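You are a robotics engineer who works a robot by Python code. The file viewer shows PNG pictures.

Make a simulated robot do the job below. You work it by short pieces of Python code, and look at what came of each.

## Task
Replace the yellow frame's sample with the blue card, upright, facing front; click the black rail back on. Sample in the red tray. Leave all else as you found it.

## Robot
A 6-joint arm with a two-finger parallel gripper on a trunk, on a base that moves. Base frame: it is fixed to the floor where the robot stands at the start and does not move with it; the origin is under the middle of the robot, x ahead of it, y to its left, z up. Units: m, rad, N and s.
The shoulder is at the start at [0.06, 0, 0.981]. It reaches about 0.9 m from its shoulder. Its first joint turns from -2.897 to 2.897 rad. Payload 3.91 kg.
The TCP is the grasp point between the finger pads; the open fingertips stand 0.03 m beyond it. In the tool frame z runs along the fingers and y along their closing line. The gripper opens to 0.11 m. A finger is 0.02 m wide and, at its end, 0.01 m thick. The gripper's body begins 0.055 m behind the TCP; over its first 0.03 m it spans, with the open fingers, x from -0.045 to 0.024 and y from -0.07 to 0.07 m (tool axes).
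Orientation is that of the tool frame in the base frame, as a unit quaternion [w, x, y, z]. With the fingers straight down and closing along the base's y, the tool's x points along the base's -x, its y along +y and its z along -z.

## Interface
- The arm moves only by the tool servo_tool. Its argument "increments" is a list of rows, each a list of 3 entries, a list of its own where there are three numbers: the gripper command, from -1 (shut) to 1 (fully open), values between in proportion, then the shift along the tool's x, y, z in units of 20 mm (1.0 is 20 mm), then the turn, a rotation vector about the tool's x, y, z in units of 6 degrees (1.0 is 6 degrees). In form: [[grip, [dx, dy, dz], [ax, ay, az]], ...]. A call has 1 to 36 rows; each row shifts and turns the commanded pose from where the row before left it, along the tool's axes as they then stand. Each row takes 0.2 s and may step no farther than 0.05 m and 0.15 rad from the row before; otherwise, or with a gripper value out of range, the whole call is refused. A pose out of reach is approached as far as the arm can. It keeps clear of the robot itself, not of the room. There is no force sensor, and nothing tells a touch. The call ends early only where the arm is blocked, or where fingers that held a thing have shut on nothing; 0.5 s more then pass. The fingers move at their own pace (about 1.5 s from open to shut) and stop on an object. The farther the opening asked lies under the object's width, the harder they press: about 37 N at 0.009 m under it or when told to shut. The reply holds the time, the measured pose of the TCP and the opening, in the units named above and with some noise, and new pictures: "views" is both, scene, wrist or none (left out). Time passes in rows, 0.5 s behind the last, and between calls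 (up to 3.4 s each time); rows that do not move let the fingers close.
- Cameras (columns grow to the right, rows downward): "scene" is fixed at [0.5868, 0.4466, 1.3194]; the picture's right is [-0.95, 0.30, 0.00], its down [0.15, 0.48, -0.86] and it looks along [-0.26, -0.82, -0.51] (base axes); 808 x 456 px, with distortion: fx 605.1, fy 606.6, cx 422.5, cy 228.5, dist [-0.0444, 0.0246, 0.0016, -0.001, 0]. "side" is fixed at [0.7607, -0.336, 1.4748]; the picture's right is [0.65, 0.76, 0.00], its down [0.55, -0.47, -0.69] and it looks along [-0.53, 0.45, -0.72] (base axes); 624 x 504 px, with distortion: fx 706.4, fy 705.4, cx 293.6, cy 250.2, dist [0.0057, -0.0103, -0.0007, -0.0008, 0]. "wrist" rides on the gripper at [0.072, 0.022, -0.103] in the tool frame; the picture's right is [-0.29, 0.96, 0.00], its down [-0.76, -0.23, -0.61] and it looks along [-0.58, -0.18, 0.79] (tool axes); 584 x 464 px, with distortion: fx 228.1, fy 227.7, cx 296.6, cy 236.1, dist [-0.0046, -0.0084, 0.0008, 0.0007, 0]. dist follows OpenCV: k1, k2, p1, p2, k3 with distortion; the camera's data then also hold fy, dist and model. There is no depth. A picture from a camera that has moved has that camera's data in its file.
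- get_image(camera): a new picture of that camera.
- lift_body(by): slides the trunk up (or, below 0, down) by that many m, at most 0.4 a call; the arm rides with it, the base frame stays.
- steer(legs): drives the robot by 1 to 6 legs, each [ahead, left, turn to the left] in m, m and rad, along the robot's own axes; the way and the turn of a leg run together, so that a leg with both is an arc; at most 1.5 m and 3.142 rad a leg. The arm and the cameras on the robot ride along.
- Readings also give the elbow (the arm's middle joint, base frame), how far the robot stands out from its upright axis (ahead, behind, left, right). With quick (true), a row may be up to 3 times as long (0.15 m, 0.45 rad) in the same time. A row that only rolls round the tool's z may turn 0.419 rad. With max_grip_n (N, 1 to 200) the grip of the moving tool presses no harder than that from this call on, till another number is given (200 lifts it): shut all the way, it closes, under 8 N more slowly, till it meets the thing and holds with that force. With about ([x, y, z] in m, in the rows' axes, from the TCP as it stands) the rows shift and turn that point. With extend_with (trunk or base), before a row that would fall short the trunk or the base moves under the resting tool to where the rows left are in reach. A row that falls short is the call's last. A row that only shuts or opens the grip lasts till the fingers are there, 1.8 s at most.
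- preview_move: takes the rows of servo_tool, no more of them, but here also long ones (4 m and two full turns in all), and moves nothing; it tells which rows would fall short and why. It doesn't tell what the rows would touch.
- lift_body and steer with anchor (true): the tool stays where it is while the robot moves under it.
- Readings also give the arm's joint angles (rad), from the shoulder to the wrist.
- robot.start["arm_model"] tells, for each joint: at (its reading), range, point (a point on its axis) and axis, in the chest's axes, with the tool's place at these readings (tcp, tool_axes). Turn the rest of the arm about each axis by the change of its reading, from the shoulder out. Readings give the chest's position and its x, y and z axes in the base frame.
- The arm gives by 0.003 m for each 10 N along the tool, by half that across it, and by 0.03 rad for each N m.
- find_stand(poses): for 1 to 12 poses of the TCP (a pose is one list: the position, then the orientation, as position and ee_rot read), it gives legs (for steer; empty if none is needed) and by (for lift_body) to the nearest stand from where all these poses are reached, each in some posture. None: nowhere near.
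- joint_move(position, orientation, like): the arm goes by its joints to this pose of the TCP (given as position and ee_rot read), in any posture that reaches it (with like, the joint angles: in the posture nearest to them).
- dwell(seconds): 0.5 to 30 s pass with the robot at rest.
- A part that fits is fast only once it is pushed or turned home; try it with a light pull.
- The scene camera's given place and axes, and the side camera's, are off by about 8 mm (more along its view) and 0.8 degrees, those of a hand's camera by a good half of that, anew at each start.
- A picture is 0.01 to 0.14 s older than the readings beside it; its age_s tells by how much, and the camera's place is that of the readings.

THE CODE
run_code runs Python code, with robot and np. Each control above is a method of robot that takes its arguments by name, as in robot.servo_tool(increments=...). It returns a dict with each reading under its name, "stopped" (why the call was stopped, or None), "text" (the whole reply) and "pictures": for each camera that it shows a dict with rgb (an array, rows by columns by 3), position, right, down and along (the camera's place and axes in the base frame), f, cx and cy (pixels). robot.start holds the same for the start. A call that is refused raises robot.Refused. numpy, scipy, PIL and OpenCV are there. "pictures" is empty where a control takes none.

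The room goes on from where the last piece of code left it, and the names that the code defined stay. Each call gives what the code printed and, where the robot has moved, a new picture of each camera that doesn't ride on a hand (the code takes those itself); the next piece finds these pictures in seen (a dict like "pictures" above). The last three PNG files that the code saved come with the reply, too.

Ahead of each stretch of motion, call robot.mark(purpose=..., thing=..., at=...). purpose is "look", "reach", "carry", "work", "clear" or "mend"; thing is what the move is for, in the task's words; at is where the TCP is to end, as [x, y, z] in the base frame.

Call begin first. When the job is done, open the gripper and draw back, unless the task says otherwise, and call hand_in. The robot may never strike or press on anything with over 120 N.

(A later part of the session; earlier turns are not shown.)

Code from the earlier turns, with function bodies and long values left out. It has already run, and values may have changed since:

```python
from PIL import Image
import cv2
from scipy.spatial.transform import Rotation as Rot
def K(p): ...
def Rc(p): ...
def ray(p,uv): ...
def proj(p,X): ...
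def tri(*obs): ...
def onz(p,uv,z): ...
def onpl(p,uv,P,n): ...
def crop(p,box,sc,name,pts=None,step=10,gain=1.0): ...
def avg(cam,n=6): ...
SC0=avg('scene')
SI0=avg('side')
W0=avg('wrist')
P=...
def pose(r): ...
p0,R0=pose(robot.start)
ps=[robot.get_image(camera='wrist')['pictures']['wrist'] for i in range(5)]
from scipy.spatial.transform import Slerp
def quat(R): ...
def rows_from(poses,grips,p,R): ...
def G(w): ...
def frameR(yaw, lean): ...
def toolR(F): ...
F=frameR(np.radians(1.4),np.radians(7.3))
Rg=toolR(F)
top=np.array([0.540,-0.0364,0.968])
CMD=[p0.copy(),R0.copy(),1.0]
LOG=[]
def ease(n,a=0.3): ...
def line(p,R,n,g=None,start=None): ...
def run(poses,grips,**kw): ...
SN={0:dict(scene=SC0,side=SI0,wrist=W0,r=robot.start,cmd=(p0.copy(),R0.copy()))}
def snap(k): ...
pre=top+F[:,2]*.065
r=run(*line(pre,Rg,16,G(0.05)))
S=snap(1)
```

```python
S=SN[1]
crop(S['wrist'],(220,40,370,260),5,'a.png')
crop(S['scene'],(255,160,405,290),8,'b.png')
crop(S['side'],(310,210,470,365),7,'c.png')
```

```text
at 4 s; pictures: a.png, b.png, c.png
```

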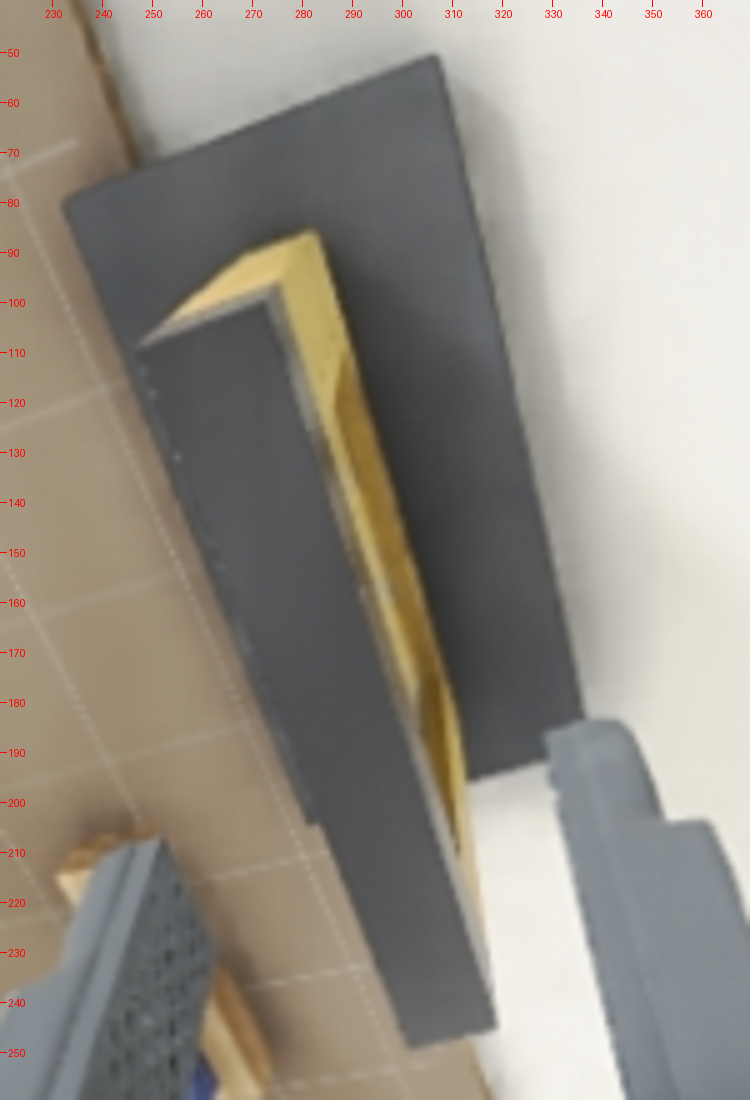

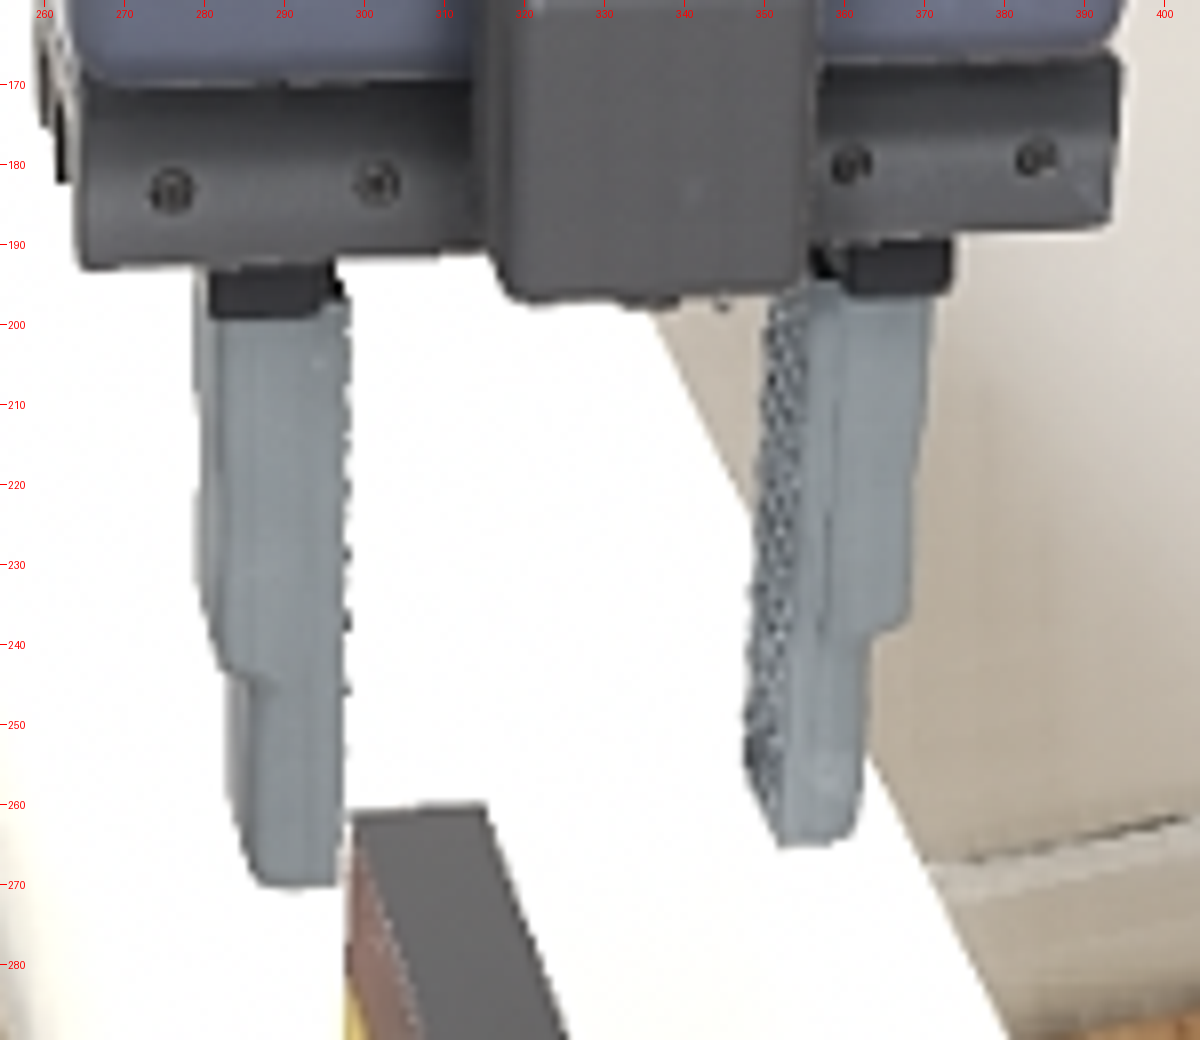

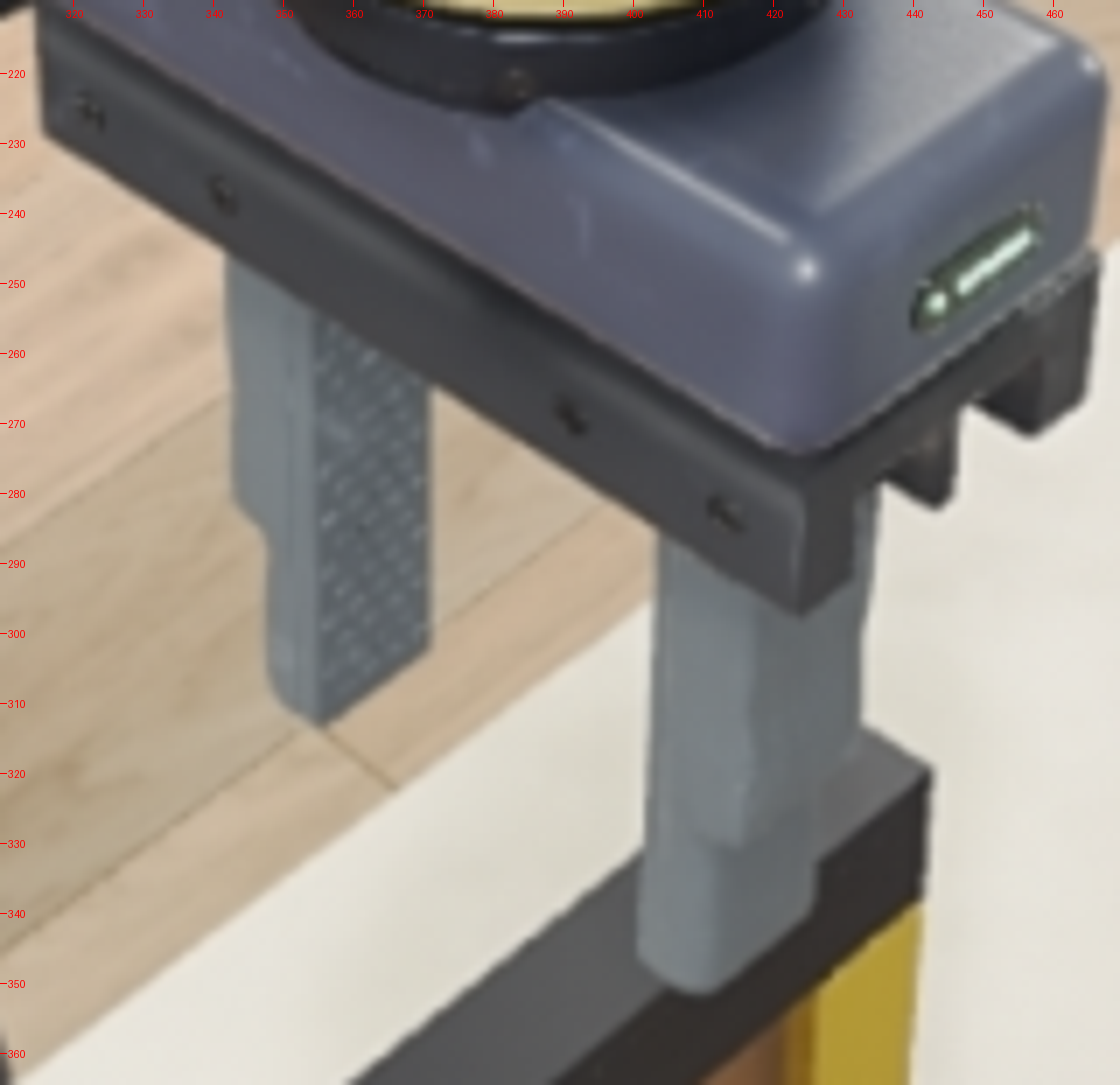

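```python
from scipy.optimize import least_squares
def orth(M):
    u,s,v=np.linalg.svd(M); return u@v
WM_t=np.array([0.072,0.022,-0.103]); WM_R=orth(R0.T@Rc(W0))
p1,R1=pose(SN[1]['r']); print(R1.T@(SN[1]['wrist']['position']-p1)); print(R1.T@Rc(SN[1]['wrist']))
PAR={} # name: (init, sigma)
def addp(n,v,s): PAR[n]=(np.atleast_1d(np.array(v,float)),np.broadcast_to(np.array(s,float),np.atleast_1d(v).shape))
d=np.radians
for c in('scene','side'): addp(c,[0]*6,[.005,.005,.009,d(.55),d(.55),d(.55)])
addp('wrist',[0]*6,[.003,.003,.005,d(.35),d(.35),d(.35)])
addp('fr',[.54,-.036,.968,d(1.4),d(7.3)],[1]*5); addp('fd',[.018,.124,.025],[1]*3)
addp('base',[.56,-.036,.825,.085,.165],[1]*5)
addp('tip',[.01,0,.03],[.0005,.0005,.0007]); addp('scr',[.022,.026,.046,-.065],[1]*4)
addp('matc',[.58,.21,.82],[1]*3)
def addsnap(k): addp('T%s'%k,[0]*6,[.0005]*3+[d(.12)]*3)
addsnap(0);addsnap(1)
def toolpose(v,k):
    p,R=pose(SN[k]['r']); e=v.get('T%s'%k,np.zeros(6)); return p+e[:3],Rot.from_rotvec(e[3:]).as_matrix()@R
def cam(v,c,k=0):
    q=dict(SN[k][c]); e=v[c]
    if c=='wrist':
        p,R=toolpose(v,k); t=p+R@WM_t; M=R@WM_R
    else: t=np.array(q['position']); M=orth(Rc(q))
    q['position']=t+M@e[:3]; M=M@Rot.from_rotvec(e[3:]).as_matrix(); q['right'],q['down'],q['along']=M.T
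    return q
sg={'+':1,'-':-1}
def point(v,n,k):
    if callable(n): return n(v,k)
    if n in v: return v[n]
    a,sx,sy=n[:-2],sg[n[-2]],sg[n[-1]]
    if a in('rt','rb','fb'):
        Fm=frameR(*v['fr'][3:]); T,W,H=v['fd']; X=v['fr'][:3]+Fm@np.array([sx*T/2,sy*W/2,0 if a=='rt' else -H])
        if a=='fb': X=X+Fm[:,2]*(v['base'][2]-X[2])/Fm[2,2]
        return X
    if a=='base': return v['base'][:3]+frameR(v['fr'][3],0)@np.array([sx*v['base'][3]/2,sy*v['base'][4]/2,0])
    p,R=toolpose(v,k)
    if a=='tip': return p+R@np.array([sx*v['tip'][0],sy*(SN[k]['r']['opening']/2+v['tip'][1]),v['tip'][2]])
    if a=='si': return p+R@np.array([sx*v['scr'][0],sy*v['scr'][1],v['scr'][3]])
    if a=='so': return p+R@np.array([sx*v['scr'][0],sy*v['scr'][2],v['scr'][3]])
OBS=[]
def ob(c,k,dd,s=0.6):
    for n,uv in dd.items(): OBS.append((c,k,n,np.array(uv,float),s))
ob('scene',0,{k:a for k,(a,b) in P.items()}); ob('side',0,{k:b for k,(a,b) in P.items()})
ob('scene',0,{'base+-':(261.5,360.3),'fb-+':(333.3,447.3),'tip+-':(440.8,164.8),'tip--':(425.5,166.9)})
ob('side',0,{'base--':(296.5,474),'base++':(476.5,424.5),'fb--':(337.5,482),'matc':(551,335.3),'tip++':(202.8,238.3),'tip-+':(215.5,249.7),'so--':(106,236.3),'si--':(129.7,223.7),'so-+':(207.3,184)})
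ob('wrist',0,{'tip++':(378.5,172.8),'tip-+':(381,201.5),'tip+-':(211.5,218.3),'tip--':(224.5,239.5),'base--':(340,224.5),'base+-':(351,265),'base-+':(448,197.5),'fb--':(358.5,241),'matc':(553,202),
 'so++':(440.5,280),'si++':(354.5,295.5),'si+-':(184.5,325.7),'so+-':(128.5,335.5)})
ob('wrist',1,{'rt+-':(246.8,109),'rt--':(272.5,98.5),'rt++':(301.3,249.3),'rt-+':(318.8,245),'fb--':(282.8,85.3),'fb+-':(268.5,90.3),'base+-':(231.7,80),'base--':(307.3,50.2),'base++':(281,204.8),
 'tip+-':(251.3,206.8),'tip--':(262.5,230),'tip++':(328.7,186.2),'matc':(320,268)})
ob('scene',1,{'tip--':(297,270.3),'tip-+':(352,265.5),'tip++':(347.4,255),'so--':(276,183.3),'si--':(301.7,182.4),'si-+':(361,180),'so-+':(384,179.2)})
ob('side',1,{'tip++':(355.3,313.5),'tip-+':(371,302),'tip+-':(400.3,346),'so++':(322.5,225.5),'si++':(341,237),'si+-':(391,268.7),'so+-':(413,282.5)})
V={}
def solve(show=1.2):
    global V
    names=list(PAR); idx=np.cumsum([0]+[len(PAR[n][0]) for n in names])
    def un(x): return {n:x[idx[i]:idx[i+1]] for i,n in enumerate(names)}
    def res(x,raw=False):
        v=un(x); out=[]; cs={}
        for c,k,n,uv,s in OBS:
            if (c,k) not in cs: cs[c,k]=cam(v,c,k)
            e=proj(cs[c,k],point(v,n,k))[0]-uv
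            out.append(e if raw else e/s)
        if raw: return out
        out+=[(v[n]-PAR[n][0])/PAR[n][1] for n in names]
        return np.concatenate(out)
    x0=np.concatenate([V.get(n,PAR[n][0]) for n in names])
    so=least_squares(res,x0,loss='soft_l1',f_scale=2.5,x_scale=0.001)
    V=un(so.x); sd=un(np.sqrt(np.diag(np.linalg.inv(so.jac.T@so.jac))))
    E=res(so.x,True); print('rms px',np.sqrt(np.mean(np.square(E))))
    for o,e in zip(OBS,E):
        if np.linalg.norm(e)>show: print(o[:3],e)
    return sd
sd=solve()
for n in V: print(n,V[n],'+-',sd[n])
print(np.degrees(V['fr'][3:]))
```

```text
[ 0.0719  0.0236 -0.1032]
[[-0.2934 -0.759  -0.5811]
 [ 0.9559 -0.2328 -0.1786]
 [ 0.0002 -0.608   0.7939]]
rms px 0.6544852336659611
('scene', 0, 'fb+-') [ 0.119  -1.1977]
('scene', 0, 'base+-') [-0.1318  3.0151]
('scene', 0, 'fb-+') [-0.4117 -1.2917]
('side', 0, 'base--') [-0.4758 -3.3053]
('side', 0, 'base++') [0.4109 1.7189]
('wrist', 0, 'base--') [0.389  2.6561]
('wrist', 0, 'base-+') [2.5001 0.9162]
('wrist', 0, 'fb--') [-0.9033 -1.3487]
scene [-0.0015  0.0063 -0.0028  0.009  -0.0018  0.005 ] +- [0.0017 0.0018 0.0027 0.0027 0.0026 0.0025]
side [ 0.0012  0.0015  0.0023 -0.0024  0.0039 -0.0035] +- [0.0016 0.0017 0.0023 0.0028 0.0027 0.0022]
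wrist [ 0.0025 -0.0018 -0.0006  0.0099 -0.0017 -0.0047] +- [0.0003 0.0005 0.0008 0.0023 0.0018 0.0016]
fr [ 0.544  -0.0356  0.9679  0.0314  0.1316] +- [0.0005 0.0005 0.0009 0.0027 0.0028]
fd [0.0174 0.1242 0.0249] +- [0.0003 0.0006 0.0005]
base [ 0.5636 -0.0348  0.824   0.0893  0.1701] +- [0.0008 0.0007 0.0014 0.0008 0.0011]
tip [0.0099 0.001  0.0298] +- [0.0001 0.0002 0.0007]
scr [ 0.0231  0.0253  0.0461 -0.0643] +- [0.0004 0.0002 0.0003 0.0008]
matc [0.5814 0.2216 0.8071] +- [0.0011 0.002  0.0022]
T0 [ 0.0003 -0.0002  0.0001 -0.0009  0.0006 -0.0003] +- [0.0005 0.0004 0.0004 0.0018 0.0018 0.0018]
T1 [-0.0003  0.0002 -0.0001  0.      0.0014 -0.0007] +- [0.0005 0.0004 0.0004 0.0017 0.0019 0.0018]
[1.7992 7.5416]
at 4 s; pictures: none, as the robot has not moved
```

```python
_point=point
addp('base',[0,0,-.145,.088,.17],[1]*5); V.pop('base'); addp('btilt',[0],[.2])
def point(v,n,k):
    if isinstance(n,str) and n[:-2] in('fb','base'):
        sx,sy=sg[n[-2]],sg[n[-1]]; Fm=frameR(*v['fr'][3:]); T,W,H=v['fd']; b=v['base']
        if n[:-2]=='fb': return v['fr'][:3]+Fm@np.array([sx*T/2,sy*W/2,b[2]])
        return v['fr'][:3]+Fm@np.array([b[0]+sx*b[3]/2,b[1]+sy*b[4]/2,b[2]+v['btilt'][0]*sx*b[3]/2])
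    return _point(v,n,k)
sd=solve()
for n in V: print(n,V[n],'+-',sd[n])
print(np.degrees(V['fr'][3:]))
crop(SN[1]['wrist'],(90,190,290,310),6,'a.png')
I=Image.open('a.png').rotate(180); I.save('a.png')
```

```text
rms px 0.31630235028175646
('wrist', 0, 'fb--') [-0.7346 -1.7365]
scene [-0.0024  0.0075 -0.0018  0.0107 -0.0006  0.0089] +- [0.0017 0.0018 0.0026 0.0026 0.0026 0.0025]
side [ 0.0017  0.001   0.0028 -0.0033  0.0031 -0.0055] +- [0.0016 0.0017 0.0023 0.0027 0.0026 0.0021]
wrist [ 0.0025 -0.0021 -0.0004  0.0081 -0.0022 -0.0049] +- [0.0002 0.0005 0.0008 0.0022 0.0017 0.0016]
fr [ 0.5441 -0.0357  0.9683  0.0284  0.1334] +- [0.0005 0.0005 0.0009 0.0026 0.0028]
fd [0.0175 0.1238 0.0248] +- [0.0003 0.0005 0.0005]
base [ 0.0003 -0.0002 -0.1456  0.0887  0.168 ] +- [0.0004 0.0004 0.0009 0.0007 0.0009]
tip [0.0099 0.001  0.0297] +- [0.0001 0.0002 0.0007]
scr [ 0.0231  0.0253  0.0461 -0.0641] +- [0.0003 0.0002 0.0003 0.0008]
matc [0.5814 0.221  0.8076] +- [0.0011 0.0019 0.0022]
T0 [ 0.0002 -0.0002 -0.0001 -0.0017  0.0003  0.0004] +- [0.0005 0.0005 0.0004 0.0018 0.0018 0.0018]
T1 [-0.0003  0.0002  0.0002 -0.0004  0.0001 -0.0013] +- [0.0005 0.0004 0.0004 0.0017 0.0018 0.0019]
btilt [0.0058] +- [0.0135]
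[1.6257 7.6461]
at 4 s; pictures: a.png
```

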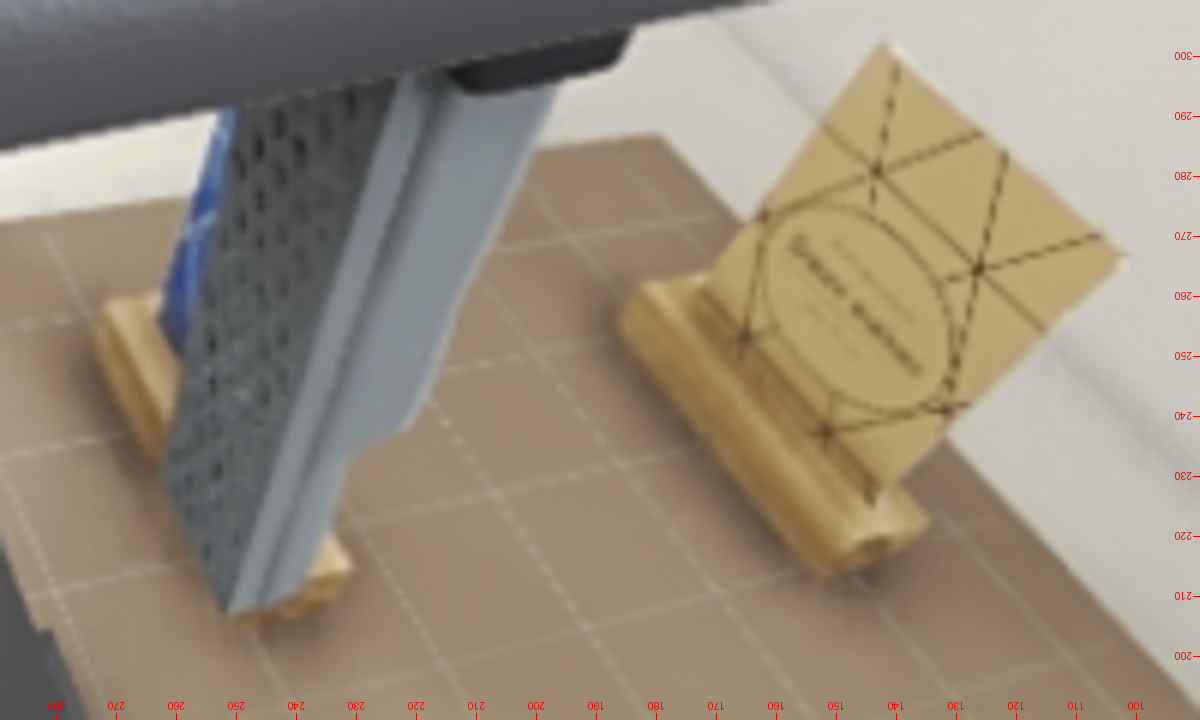

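```python
top=V['fr'][:3].copy(); F=frameR(*V['fr'][3:]); Rg=toolR(F); up=F[:,2]
OFF=np.array([0.0007,0.0001,-0.0012]); ROFF=Rot.from_rotvec(d([-0.09,0.32,-0.05])).as_matrix()
def C(p,R): return p-OFF, ROFF.T@R
gp=top+up*0.0095
robot.mark(purpose='reach',thing='black rail',at=gp.tolist())
r=run(*line(*C(gp,Rg),7,G(0.036)))
S=snap(2); addsnap(2)
p,R=pose(r); print('in frame',F.T@(p-top),np.degrees(Rot.from_matrix(R@Rg.T).as_rotvec()))
def mpts(k,names,c): return proj(cam(V,c,k),[point(V,n,k) for n in names])
RT=['rt++','rt+-','rt-+','rt--'];RB=[n.replace('t','b') for n in RT];TIP=['tip++','tip+-','tip-+','tip--'];BS=['base++','base+-','base-+','base--'];FB=['fb++','fb+-','fb-+','fb--']
crop(S['wrist'],(180,20,400,320),4,'a.png',mpts(2,RT+TIP+BS,'wrist'),step=20)
crop(S['scene'],(255,230,405,380),7,'b.png',mpts(2,RT+TIP+BS+RB,'scene'))
```

```text
t 5.9 stopped None pos [ 0.541  -0.0354  0.9786] err mm [-1.1826  0.4512 -0.324 ] rot err deg [-0.188   0.0186 -0.1404] open 0.0358
in frame [-0.0017  0.0004  0.0106] [-0.0984 -0.3014 -0.0899]
at 6 s; pictures: scene, side, a.png, b.png
```

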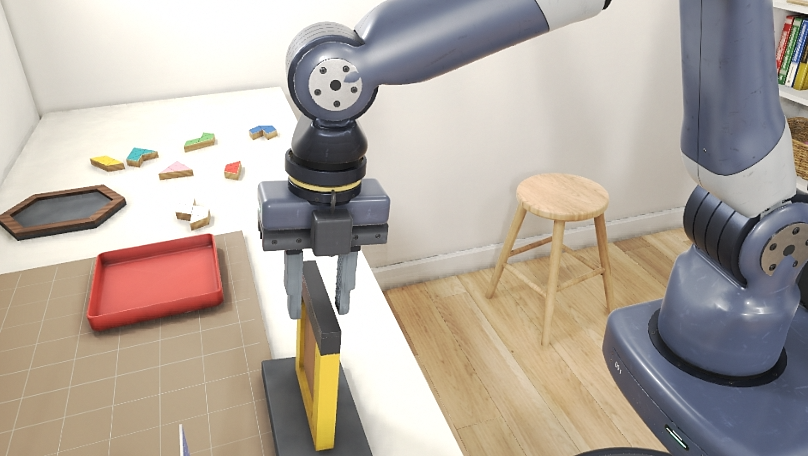

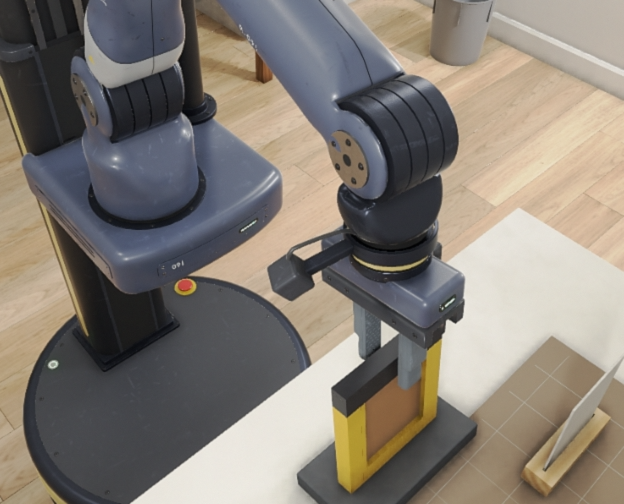

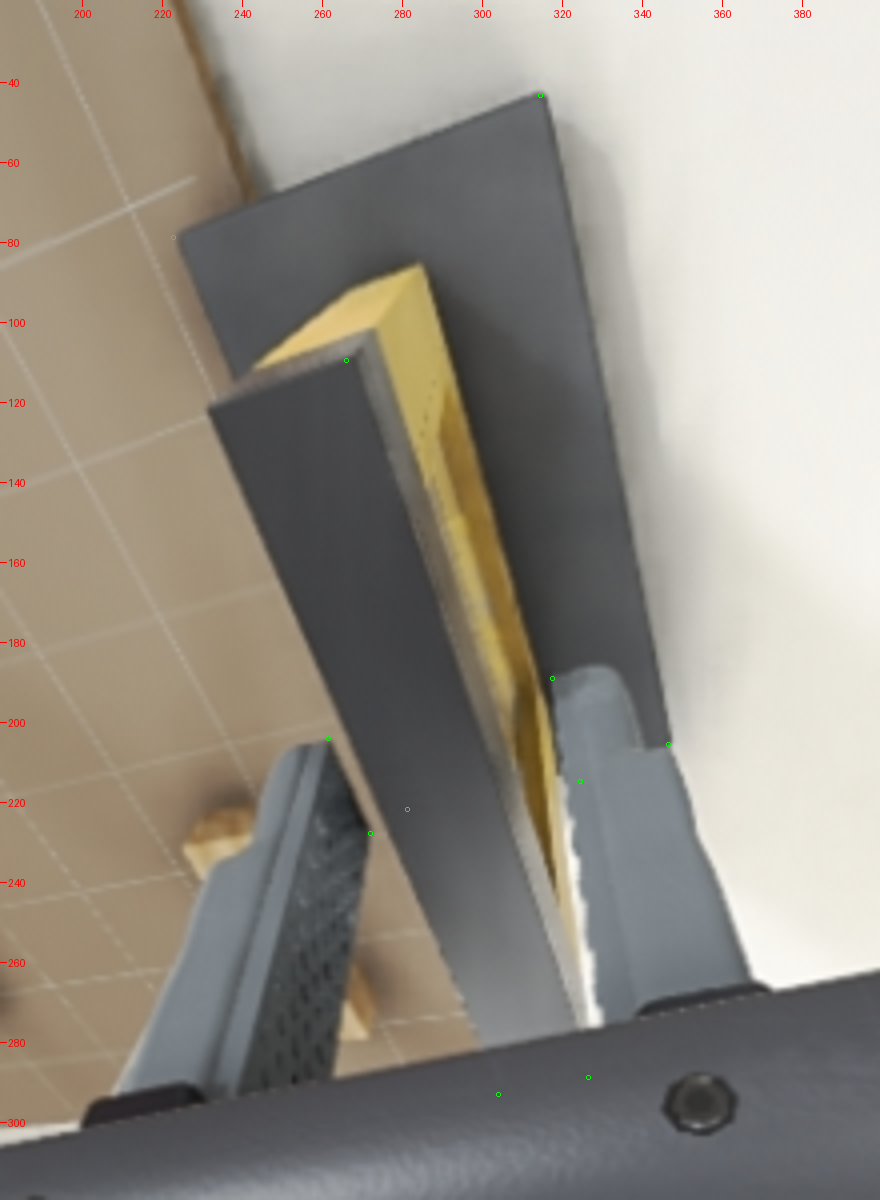

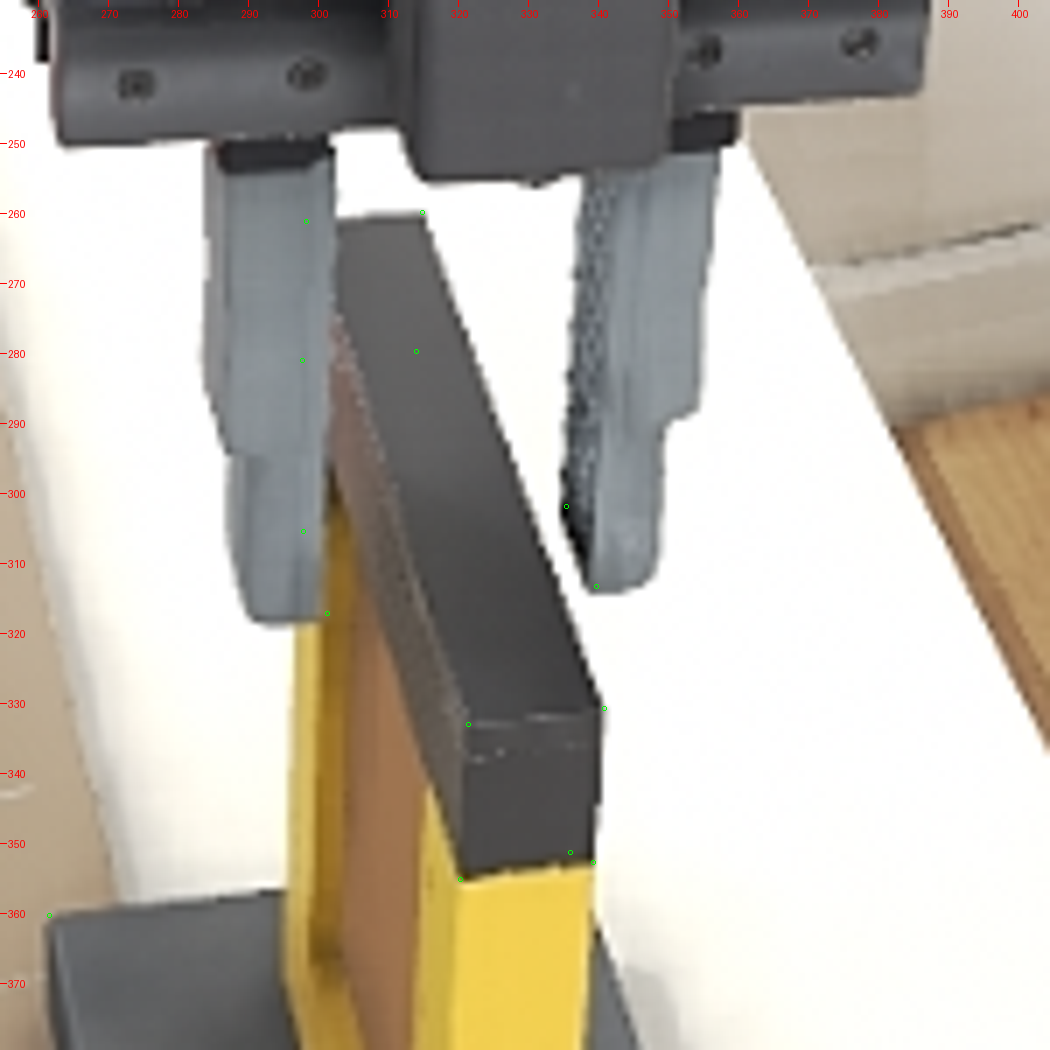

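```python
AM=robot.start['arm_model']
def fk(r):
    q=np.array(r['joint angles'])-np.array(AM['at']); p=np.array(AM['tcp']); R=np.array(AM['tool_axes']).T
    for i in range(6,-1,-1):
        a=np.array(AM['axis'][i])
        if not a.any(): continue
        M=Rot.from_rotvec(a/np.linalg.norm(a)*q[i]).as_matrix(); o=np.array(AM['point'][i]); p=o+M@(p-o); R=M@R
    Cx=np.array(r['chest axes']).T
    return np.array(r['chest position'])+Cx@p, orth(Cx@R)
for k in(0,1,2): addp('T%s'%k,[0]*6,[.0007]*3+[d(.12)]*3)
def addsnap(k): addp('T%s'%k,[0]*6,[.0007]*3+[d(.12)]*3)
ob('wrist',2,{'rt+-':(231,121.8),'rt--':(268,107.7),'rb--':(273,101.3),'fb--':(285,85),'base--':(315.7,42),'base+-':(223.7,78),'tip+-':(261.5,204),'tip--':(272,227)})
ob('scene',2,{'tip--':(300.2,318.3),'tip-+':(338.8,314.2),'tip++':(334.5,302.5),'so--':(274,241.5),'si--':(298.3,240.2),'si-+':(355,237),'so-+':(377.2,235.7)})
sd=solve()
print(V['fr'],V['fd'],np.degrees(V['fr'][3:]))
top=V['fr'][:3].copy(); F=frameR(*V['fr'][3:]); Rg=toolR(F); up=F[:,2]
def inF(p,R): return np.round(F.T@(p-top)*1e3,2), np.round(np.degrees(F.T@Rot.from_matrix(R@Rg.T).as_rotvec()),2)
for k in(0,1,2):
    print(k,'cmd',*inF(*SN[k]['cmd']),'\n  read',*inF(*pose(SN[k]['r'])),'\n  fk',*inF(*fk(SN[k]['r'])),'\n  ba',*inF(*toolpose(V,k)))
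    w=SN[k]['wrist']; R=orth(Rc(w))@WM_R.T; print('  wcam',*inF(w['position']-R@WM_t,R))
```

```text
rms px 0.31204016499229315
('wrist', 0, 'fb--') [-0.7313 -1.77  ]
[ 0.5435 -0.0358  0.9687  0.0296  0.134 ] [0.0175 0.1234 0.0247] [1.6968 7.6753]
0 cmd [-169.02 -110.39   89.01] [ -6.14   5.96 -91.55] 
  read [-169.02 -110.39   89.01] [ -6.14   5.96 -91.55] 
  fk [-168.17 -111.15   89.33] [ -6.12   5.92 -91.55] 
  ba [-168.89 -110.66   88.97] [ -6.23   5.91 -91.49]
  wcam [-167.76 -110.63   87.93] [ -6.14   5.96 -91.55]
1 cmd [-3.19 -0.41 64.82] [-0.04  0.38 -0.29] 
  read [-2.43 -0.43 63.33] [-0.12  0.7  -0.31] 
  fk [-2.92 -1.05 64.74] [-0.14  0.7  -0.35] 
  ba [-3.21 -0.43 63.93] [-0.17  0.69 -0.36]
  wcam [-3.93 -0.37 63.56] [-0.11  0.78 -0.47]
2 cmd [ 0.02  0.03 10.36] [ 0.08 -0.29 -0.03] 
  read [-1.18  0.52 10.19] [-0.13 -0.27 -0.15] 
  fk [ 0.13  0.06 11.04] [-0.16 -0.27 -0.09] 
  ba [-0.64  0.71  9.79] [-0.12 -0.26 -0.16]
  wcam [-0.73  0.51  9.37] [-0.17 -0.13 -0.06]
at 6 s; pictures: none, as the robot has not moved
```

```python
def hold(n,g): return [(CMD[0].copy(),CMD[1].copy())]*n,[g]*n
robot.mark(purpose='reach',thing='black rail',at=CMD[0].tolist())
r=run(*hold(1,-1)); print(*inF(*pose(r)),*inF(*fk(r)))
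S=snap(3); addsnap(3); RAILCMD=(CMD[0].copy(),CMD[1].copy())
t=CMD[0]+up*0.018
robot.mark(purpose='work',thing='black rail',at=t.tolist())
r=run(*line(t,CMD[1],7)); print(*inF(*pose(r)),*inF(*fk(r)))
S=snap(4); addsnap(4)
crop(S['side'],(285,300,490,504),5,'a.png',mpts(4,RT+BS+RB,'side'))
crop(S['scene'],(250,230,400,456),5,'b.png',mpts(4,RT+BS+RB,'scene'))
```

```text
t 6.7 stopped None pos [ 0.5415 -0.0359  0.9791] err mm [-0.6826 -0.0488  0.176 ] rot err deg [-0.188   0.0186 -0.1404] open 0.0171
[-0.63  0.01 10.62] [-0.13 -0.27 -0.15] [ 0.2   0.06 11.14] [-0.14 -0.16 -0.09]
t 8.2 stopped None pos [ 0.5395 -0.0356  0.9964] err mm [-0.2796  0.3224 -0.3628] rot err deg [-0.188   0.0186 -0.1404] open 0.0171
[-0.3   0.36 28.03] [-0.13 -0.27 -0.15] [-0.77 -0.5  28.55] [-0.15 -0.22 -0.17]
at 8 s; pictures: scene, side, a.png, b.png
```

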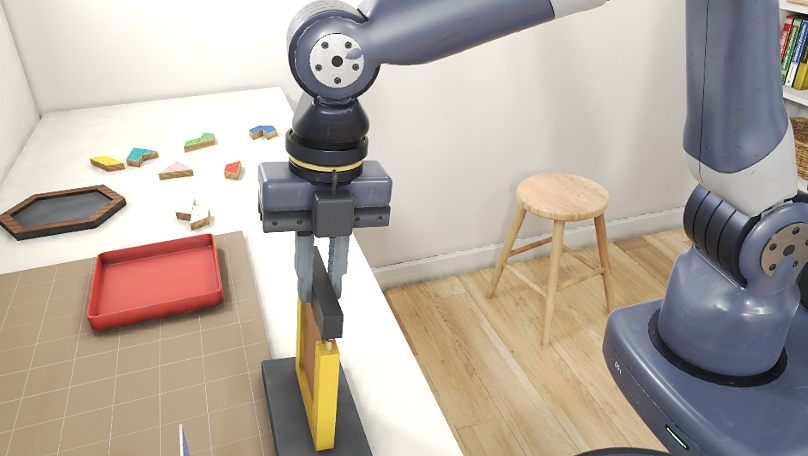

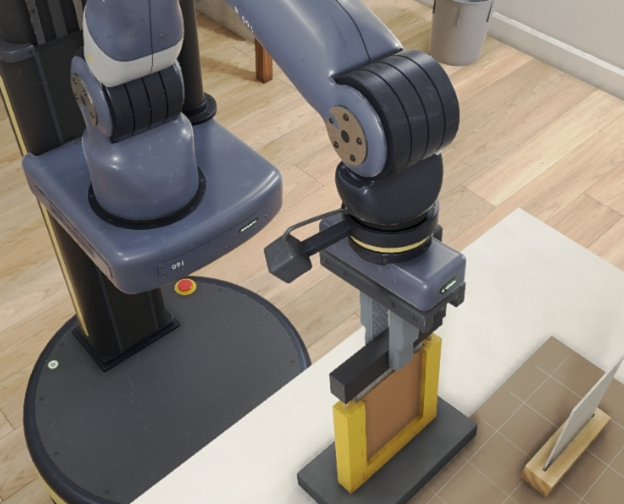

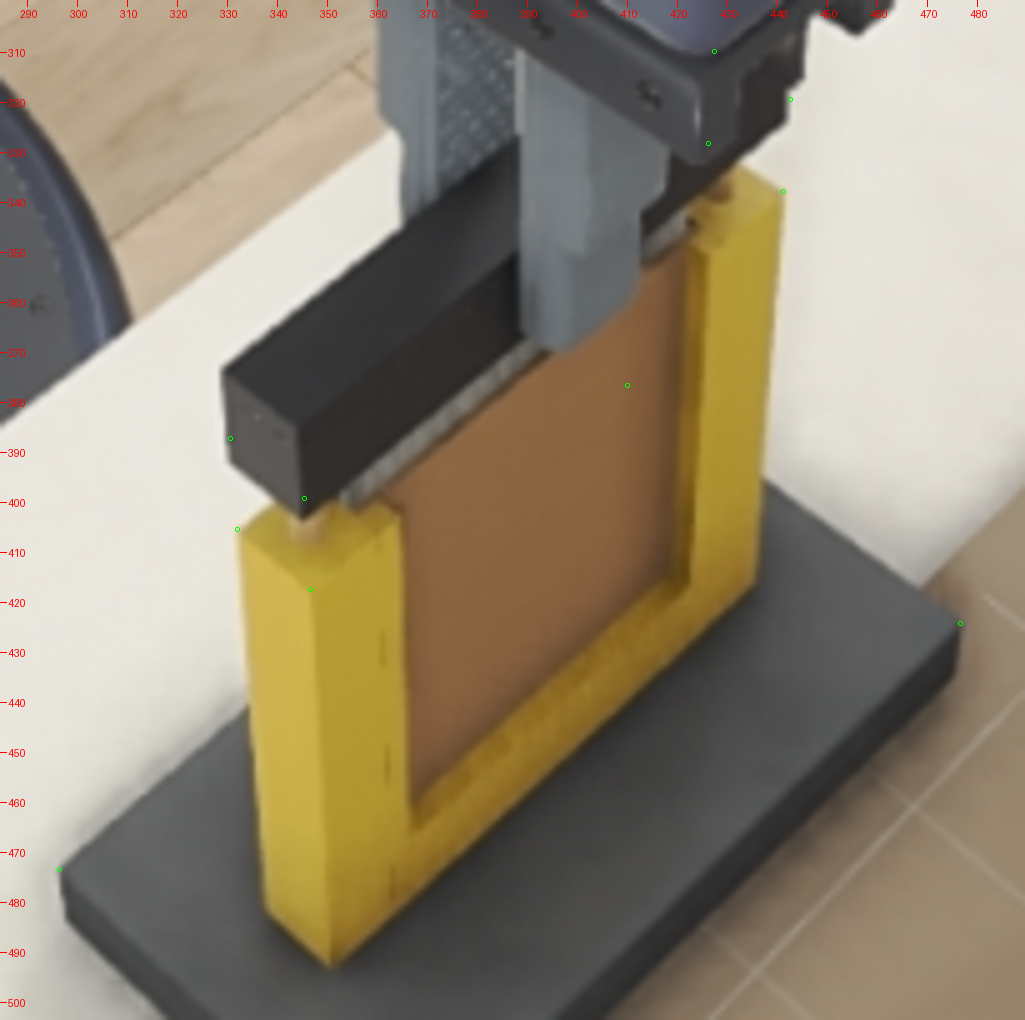

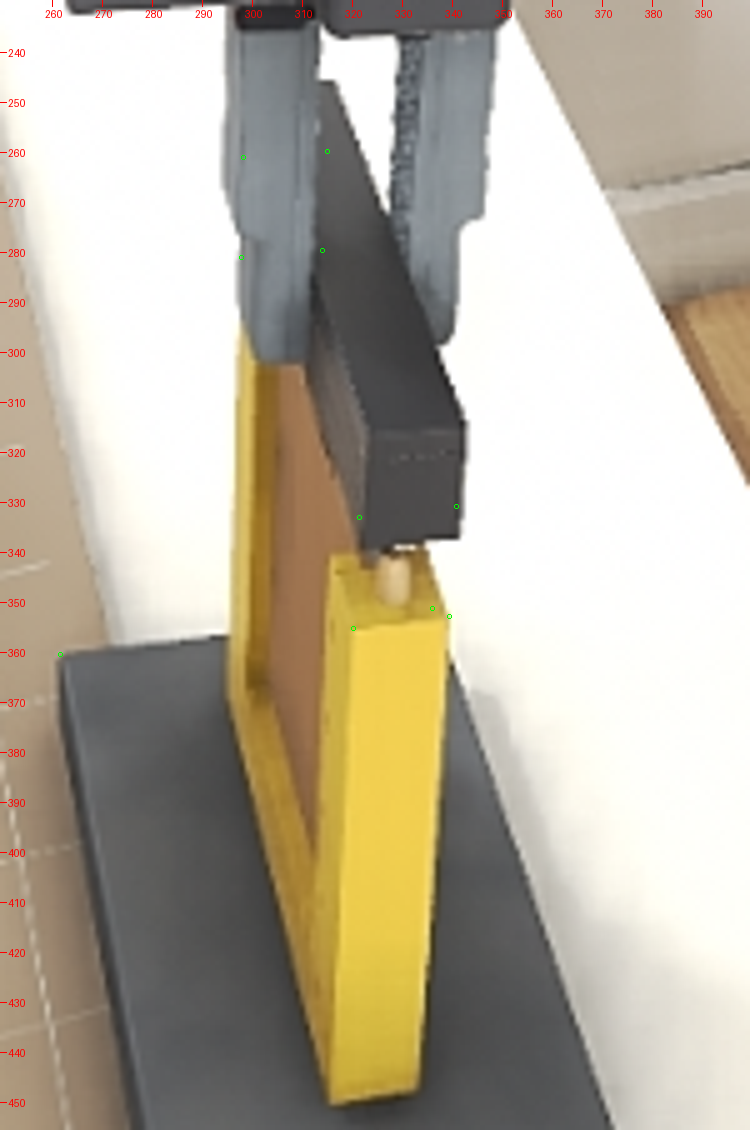

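```python
def ortho(q,z,xr,yr,res=0.0005):
    xs=np.arange(xr[0],xr[1],res); ys=np.arange(yr[0],yr[1],res)
    X,Y=np.meshgrid(xs,ys); Pn=np.stack([X.ravel(),Y.ravel(),np.full(X.size,z)],1)
    uv=fproj(q,Pn).reshape(X.shape+(2,)).astype(np.float32)
    return cv2.remap(q['rgb'],uv[...,0],uv[...,1],cv2.INTER_CUBIC)
def fproj(q,X):
    Xc=(X-q['position'])@Rc(q); x=Xc[:,0]/Xc[:,2]; y=Xc[:,1]/Xc[:,2]; k1,k2,p1_,p2_,k3=q['dist']; r2=x*x+y*y; f=1+k1*r2+k2*r2*r2
    return np.stack([q['f']*(x*f+2*p1_*x*y+p2_*(r2+2*x*x))+q['cx'],q['fy']*(y*f+p1_*(r2+2*y*y)+2*p2_*x*y)+q['cy']],1)
def hp(a):
    g=a.astype(np.float32)[...,2]; h=cv2.GaussianBlur(g,(0,0),2)-cv2.GaussianBlur(g,(0,0),8); return np.clip(h,-4,6)[20:-20,20:-20]
for (a,b,xr,yr) in [(('scene',0),('wrist',1),(.63,.80),(-.17,-.02)),(('scene',0),('wrist',2),(.63,.80),(-.15,-.02)),(('side',0),('wrist',1),(.615,.67),(-.08,.03)),(('side',0),('wrist',0),(.585,.64),(.1,.21))]:
    zs=np.arange(.798,.822,.001); qa,qb=cam(V,*a),cam(V,*b)
    cc=[np.corrcoef(hp(ortho(qa,z,xr,yr)).ravel(),hp(ortho(qb,z,xr,yr)).ravel())[0,1] for z in zs]
    print(a,b,zs[np.argmax(cc)],max(cc))
ims=[ortho(cam(V,*a),.81,(.5,.95),(-.5,.25),.001) for a in[('scene',0),('wrist',1),('side',0)]]
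Image.fromarray(np.hstack(ims)).save('a.png')
crop(SN[4]['wrist'],(180,20,400,320),4,'b.png',step=20)
crop(SN[3]['wrist'],(180,20,400,320),4,'c.png',step=20)
```

```text
('scene', 0) ('wrist', 1) 0.81 0.7078785099761389
('scene', 0) ('wrist', 2) 0.81 0.6944711250699451
('side', 0) ('wrist', 1) 0.8180000000000001 0.052417782507793505
('side', 0) ('wrist', 0) 0.809 0.8471552388835267
at 8 s; pictures: a.png, b.png, c.png
```

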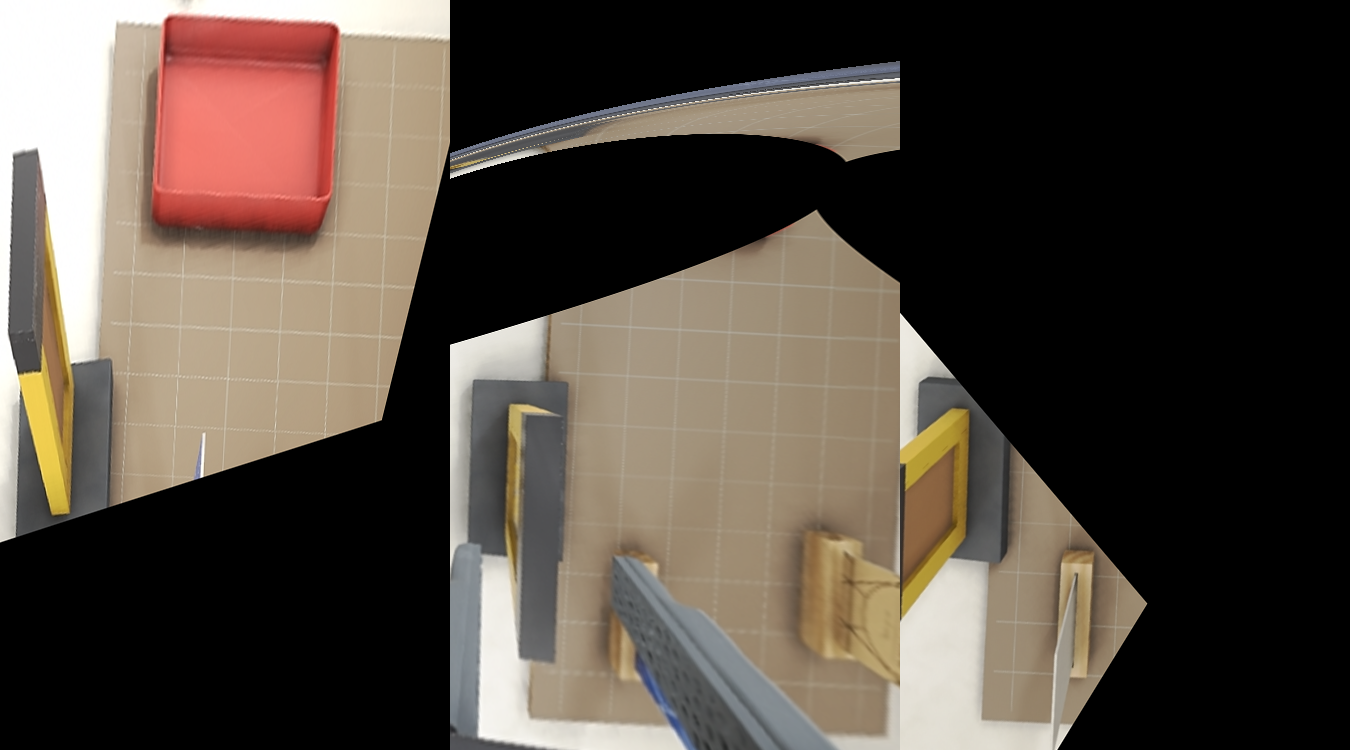

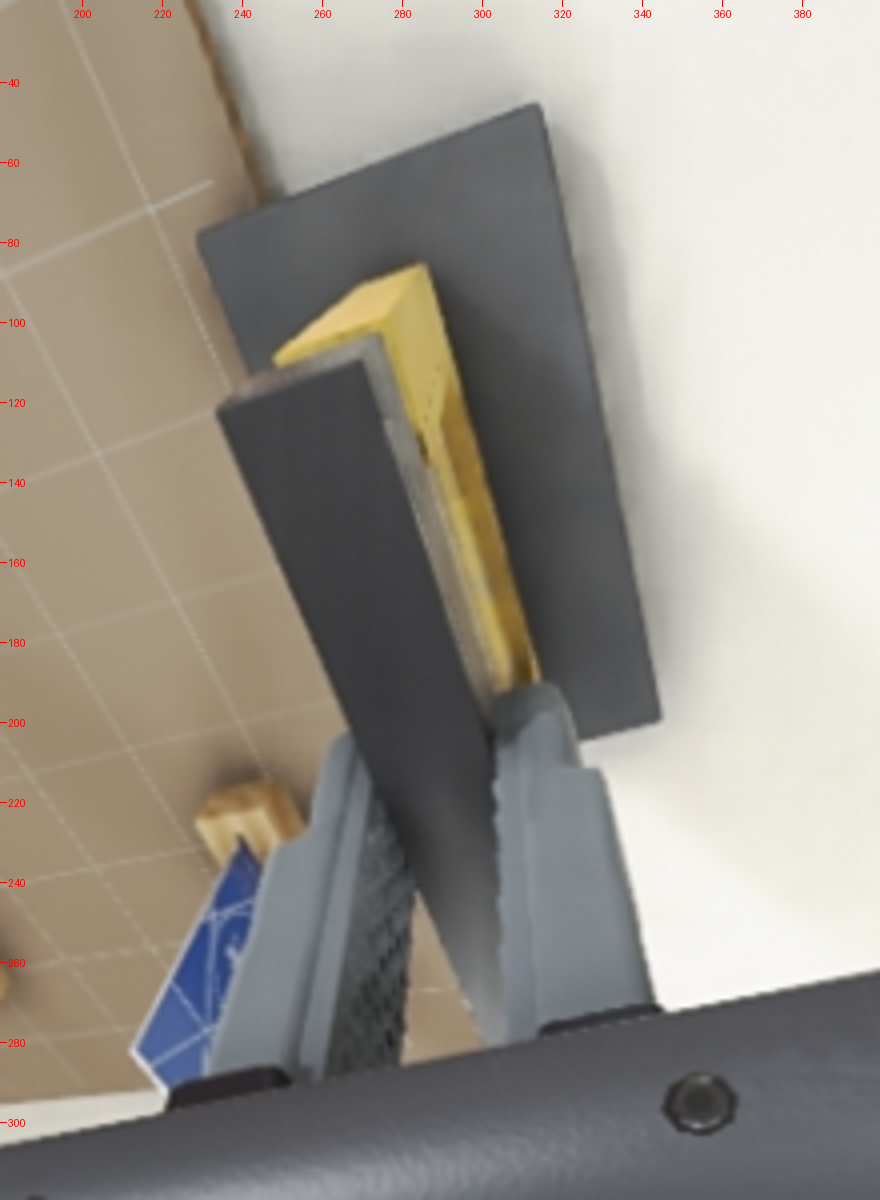

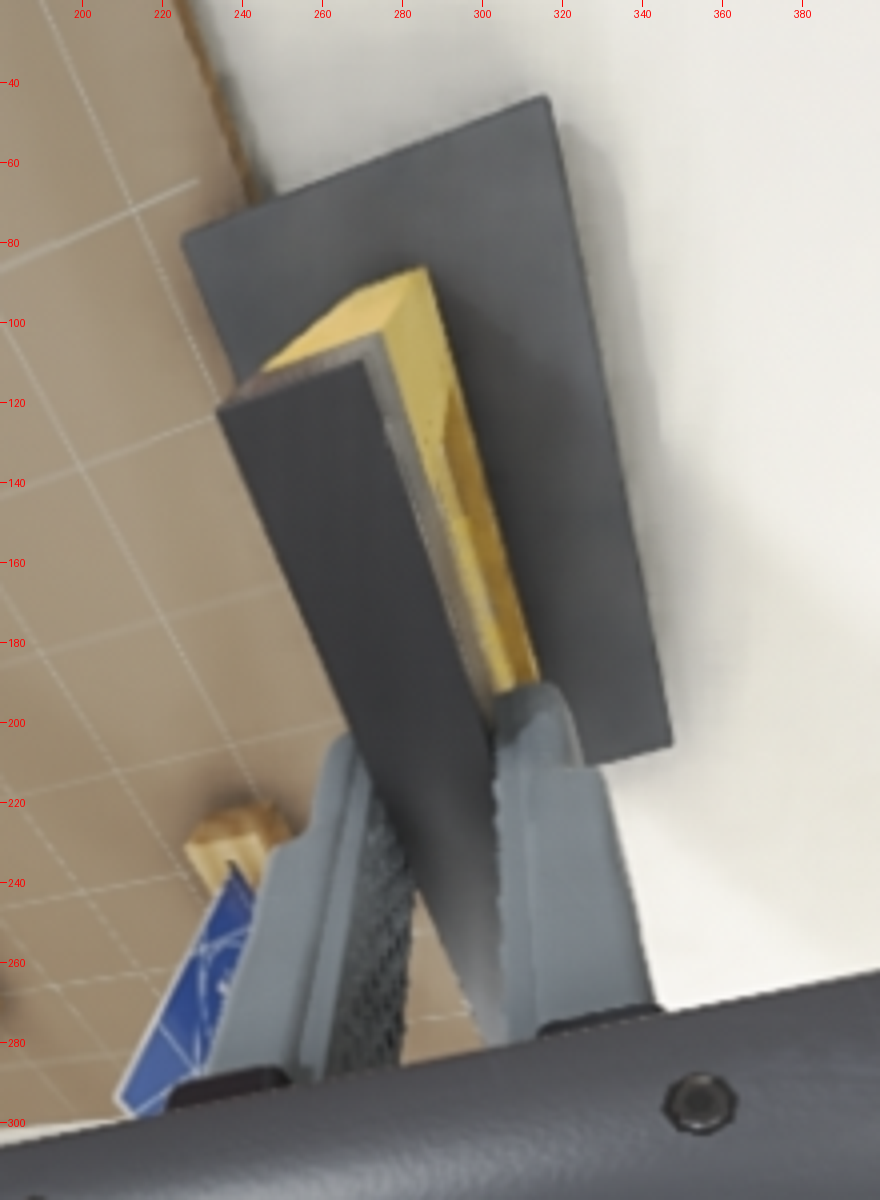

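```python
def path(wps,v=0.16,w=0.6,acc=0.3,sm=0.5,g=None):
    """wps: (p,R[,vmax[,grip]]); piecewise-linear in time, then box-smoothed so that corners flow"""
    Ps=[CMD[0]];Rs=[CMD[1]];T=[0];Gs=[];gc=CMD[2] if g is None else g
    for wp in wps:
        p,R=wp[0],wp[1]; vv=wp[2] if len(wp)>2 and wp[2] else v
        if len(wp)>3: gc=wp[3]
        T.append(T[-1]+max(np.linalg.norm(p-Ps[-1])/vv,Rot.from_matrix(Rs[-1].T@R).magnitude()/w,1e-3)); Ps.append(np.array(p,float));Rs.append(R);Gs.append(gc)
    T=np.array(T);Ps=np.array(Ps); n=int(np.ceil((T[-1]+sm)/.2)); sl=Slerp(T,Rot.from_matrix(Rs))
    poses=[];gr=[]
    for t in np.linspace(0,T[-1]+sm,n+1)[1:]:
        tt=np.clip(t-np.linspace(0,sm,41),0,T[-1])
        poses.append((np.array([np.interp(tt,T,Ps[:,i]).mean() for i in range(3)]),sl(tt).mean().as_matrix()))
        gr.append(Gs[int(np.clip(np.searchsorted(T,t-sm/2-0.1)-1,0,len(Gs)-1))])
    return poses,gr
Rv=toolR(frameR(V['fr'][3],0))
Rrel=Rg.T@RAILCMD[1]
RAILPUT=np.array([0.68,-0.125,0.8447]); Rput=Rv@Rrel
pl=path([(CMD[0]+up*.035,CMD[1],.07),(np.array([.66,-.11,1.025]),Rput),(RAILPUT+[0,0,.10],Rput),(RAILPUT+[0,0,.015],Rput),(RAILPUT,Rput,.03)])
for (p,R),g in zip(*pl): print(p,inF(p,R)[0])
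robot.mark(purpose='carry',thing='black rail',at=RAILPUT.tolist())
print(robot.preview_move(increments=rows_from(*pl,CMD[0],CMD[1]))['text'])
r=run(*pl); print(r['text'])
S=snap(5); addsnap(5)
crop(S['wrist'],(0,0,584,464),2,'w.png',step=50)
crop(S['scene'],(130,240,360,456),5,'b.png')
```

```text
[ 0.5394 -0.0359  0.9994] [ 0.02  0.03 31.05]
[ 0.5384 -0.036   1.0071] [ 0.02  0.03 38.81]
[ 0.5377 -0.0366  1.019 ] [ 0.93 -0.55 50.63]
[ 0.5459 -0.0421  1.0271] [ 9.91 -6.33 57.68]
[ 0.5646 -0.0535  1.0298] [ 28.5  -18.28  57.85]
[ 0.5908 -0.069   1.0286] [ 53.85 -34.58  53.2 ]
[ 0.6173 -0.0847  1.0272] [ 79.43 -51.03  48.37]
[ 0.6419 -0.0994  1.0231] [102.85 -66.44  41.1 ]
[ 0.6596 -0.1104  1.0089] [118.18 -77.98  24.71]
[ 0.6702 -0.1176  0.9842] [125.1  -85.49  -1.16]
[ 0.6761 -0.1221  0.9546] [126.93 -90.15 -31.33]
[ 0.6794 -0.1245  0.9244] [126.03 -92.67 -61.67]
[ 0.68   -0.125   0.8939] [122.57 -93.16 -91.92]
[ 0.68  -0.125  0.87 ] [ 119.38  -93.16 -115.66]
[ 0.68   -0.125   0.8554] [ 117.43  -93.16 -130.1 ]
[ 0.68   -0.125   0.8492] [ 116.6   -93.16 -136.27]
[ 0.68   -0.125   0.8459] [ 116.15  -93.16 -139.57]
[ 0.68   -0.125   0.8447] [ 116.    -93.16 -140.71]
every row is in reach
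t 12.2 stopped None pos [ 0.6781 -0.1257  0.8452] err mm [-1.9 -0.7  0.5] rot err deg [-0.001   0.049  -0.0444] open 0.0171
time_s: 12.2
position: [0.6781, -0.1257, 0.8452]
ee_rot: [-0.002, 0.717, -0.697, 0.001]
opening: 0.0171
joint angles: [0.202, 1.112, 0.0, 0.728, 0.003, 1.297, -1.803]
elbow: [0.3645, -0.063, 1.167]
joints allow a turn about the tool's z of: [4.712, -1.222]
trunk travel left (down, up): [-0.421, 0.169]
robot x, y, heading: [-0.0026, 0.0021, -0.001]
stands out: [0.735, 0.296, 0.296, 0.296]
chest position: [0.0016, -0.0001, 0.9796]
chest axes: [[1.0, 0.0, -0.0013], [0.0, 1.0, -0.0001], [0.0013, 0.0001, 1.0]]
at 12 s; pictures: scene, side, w.png, b.png
```

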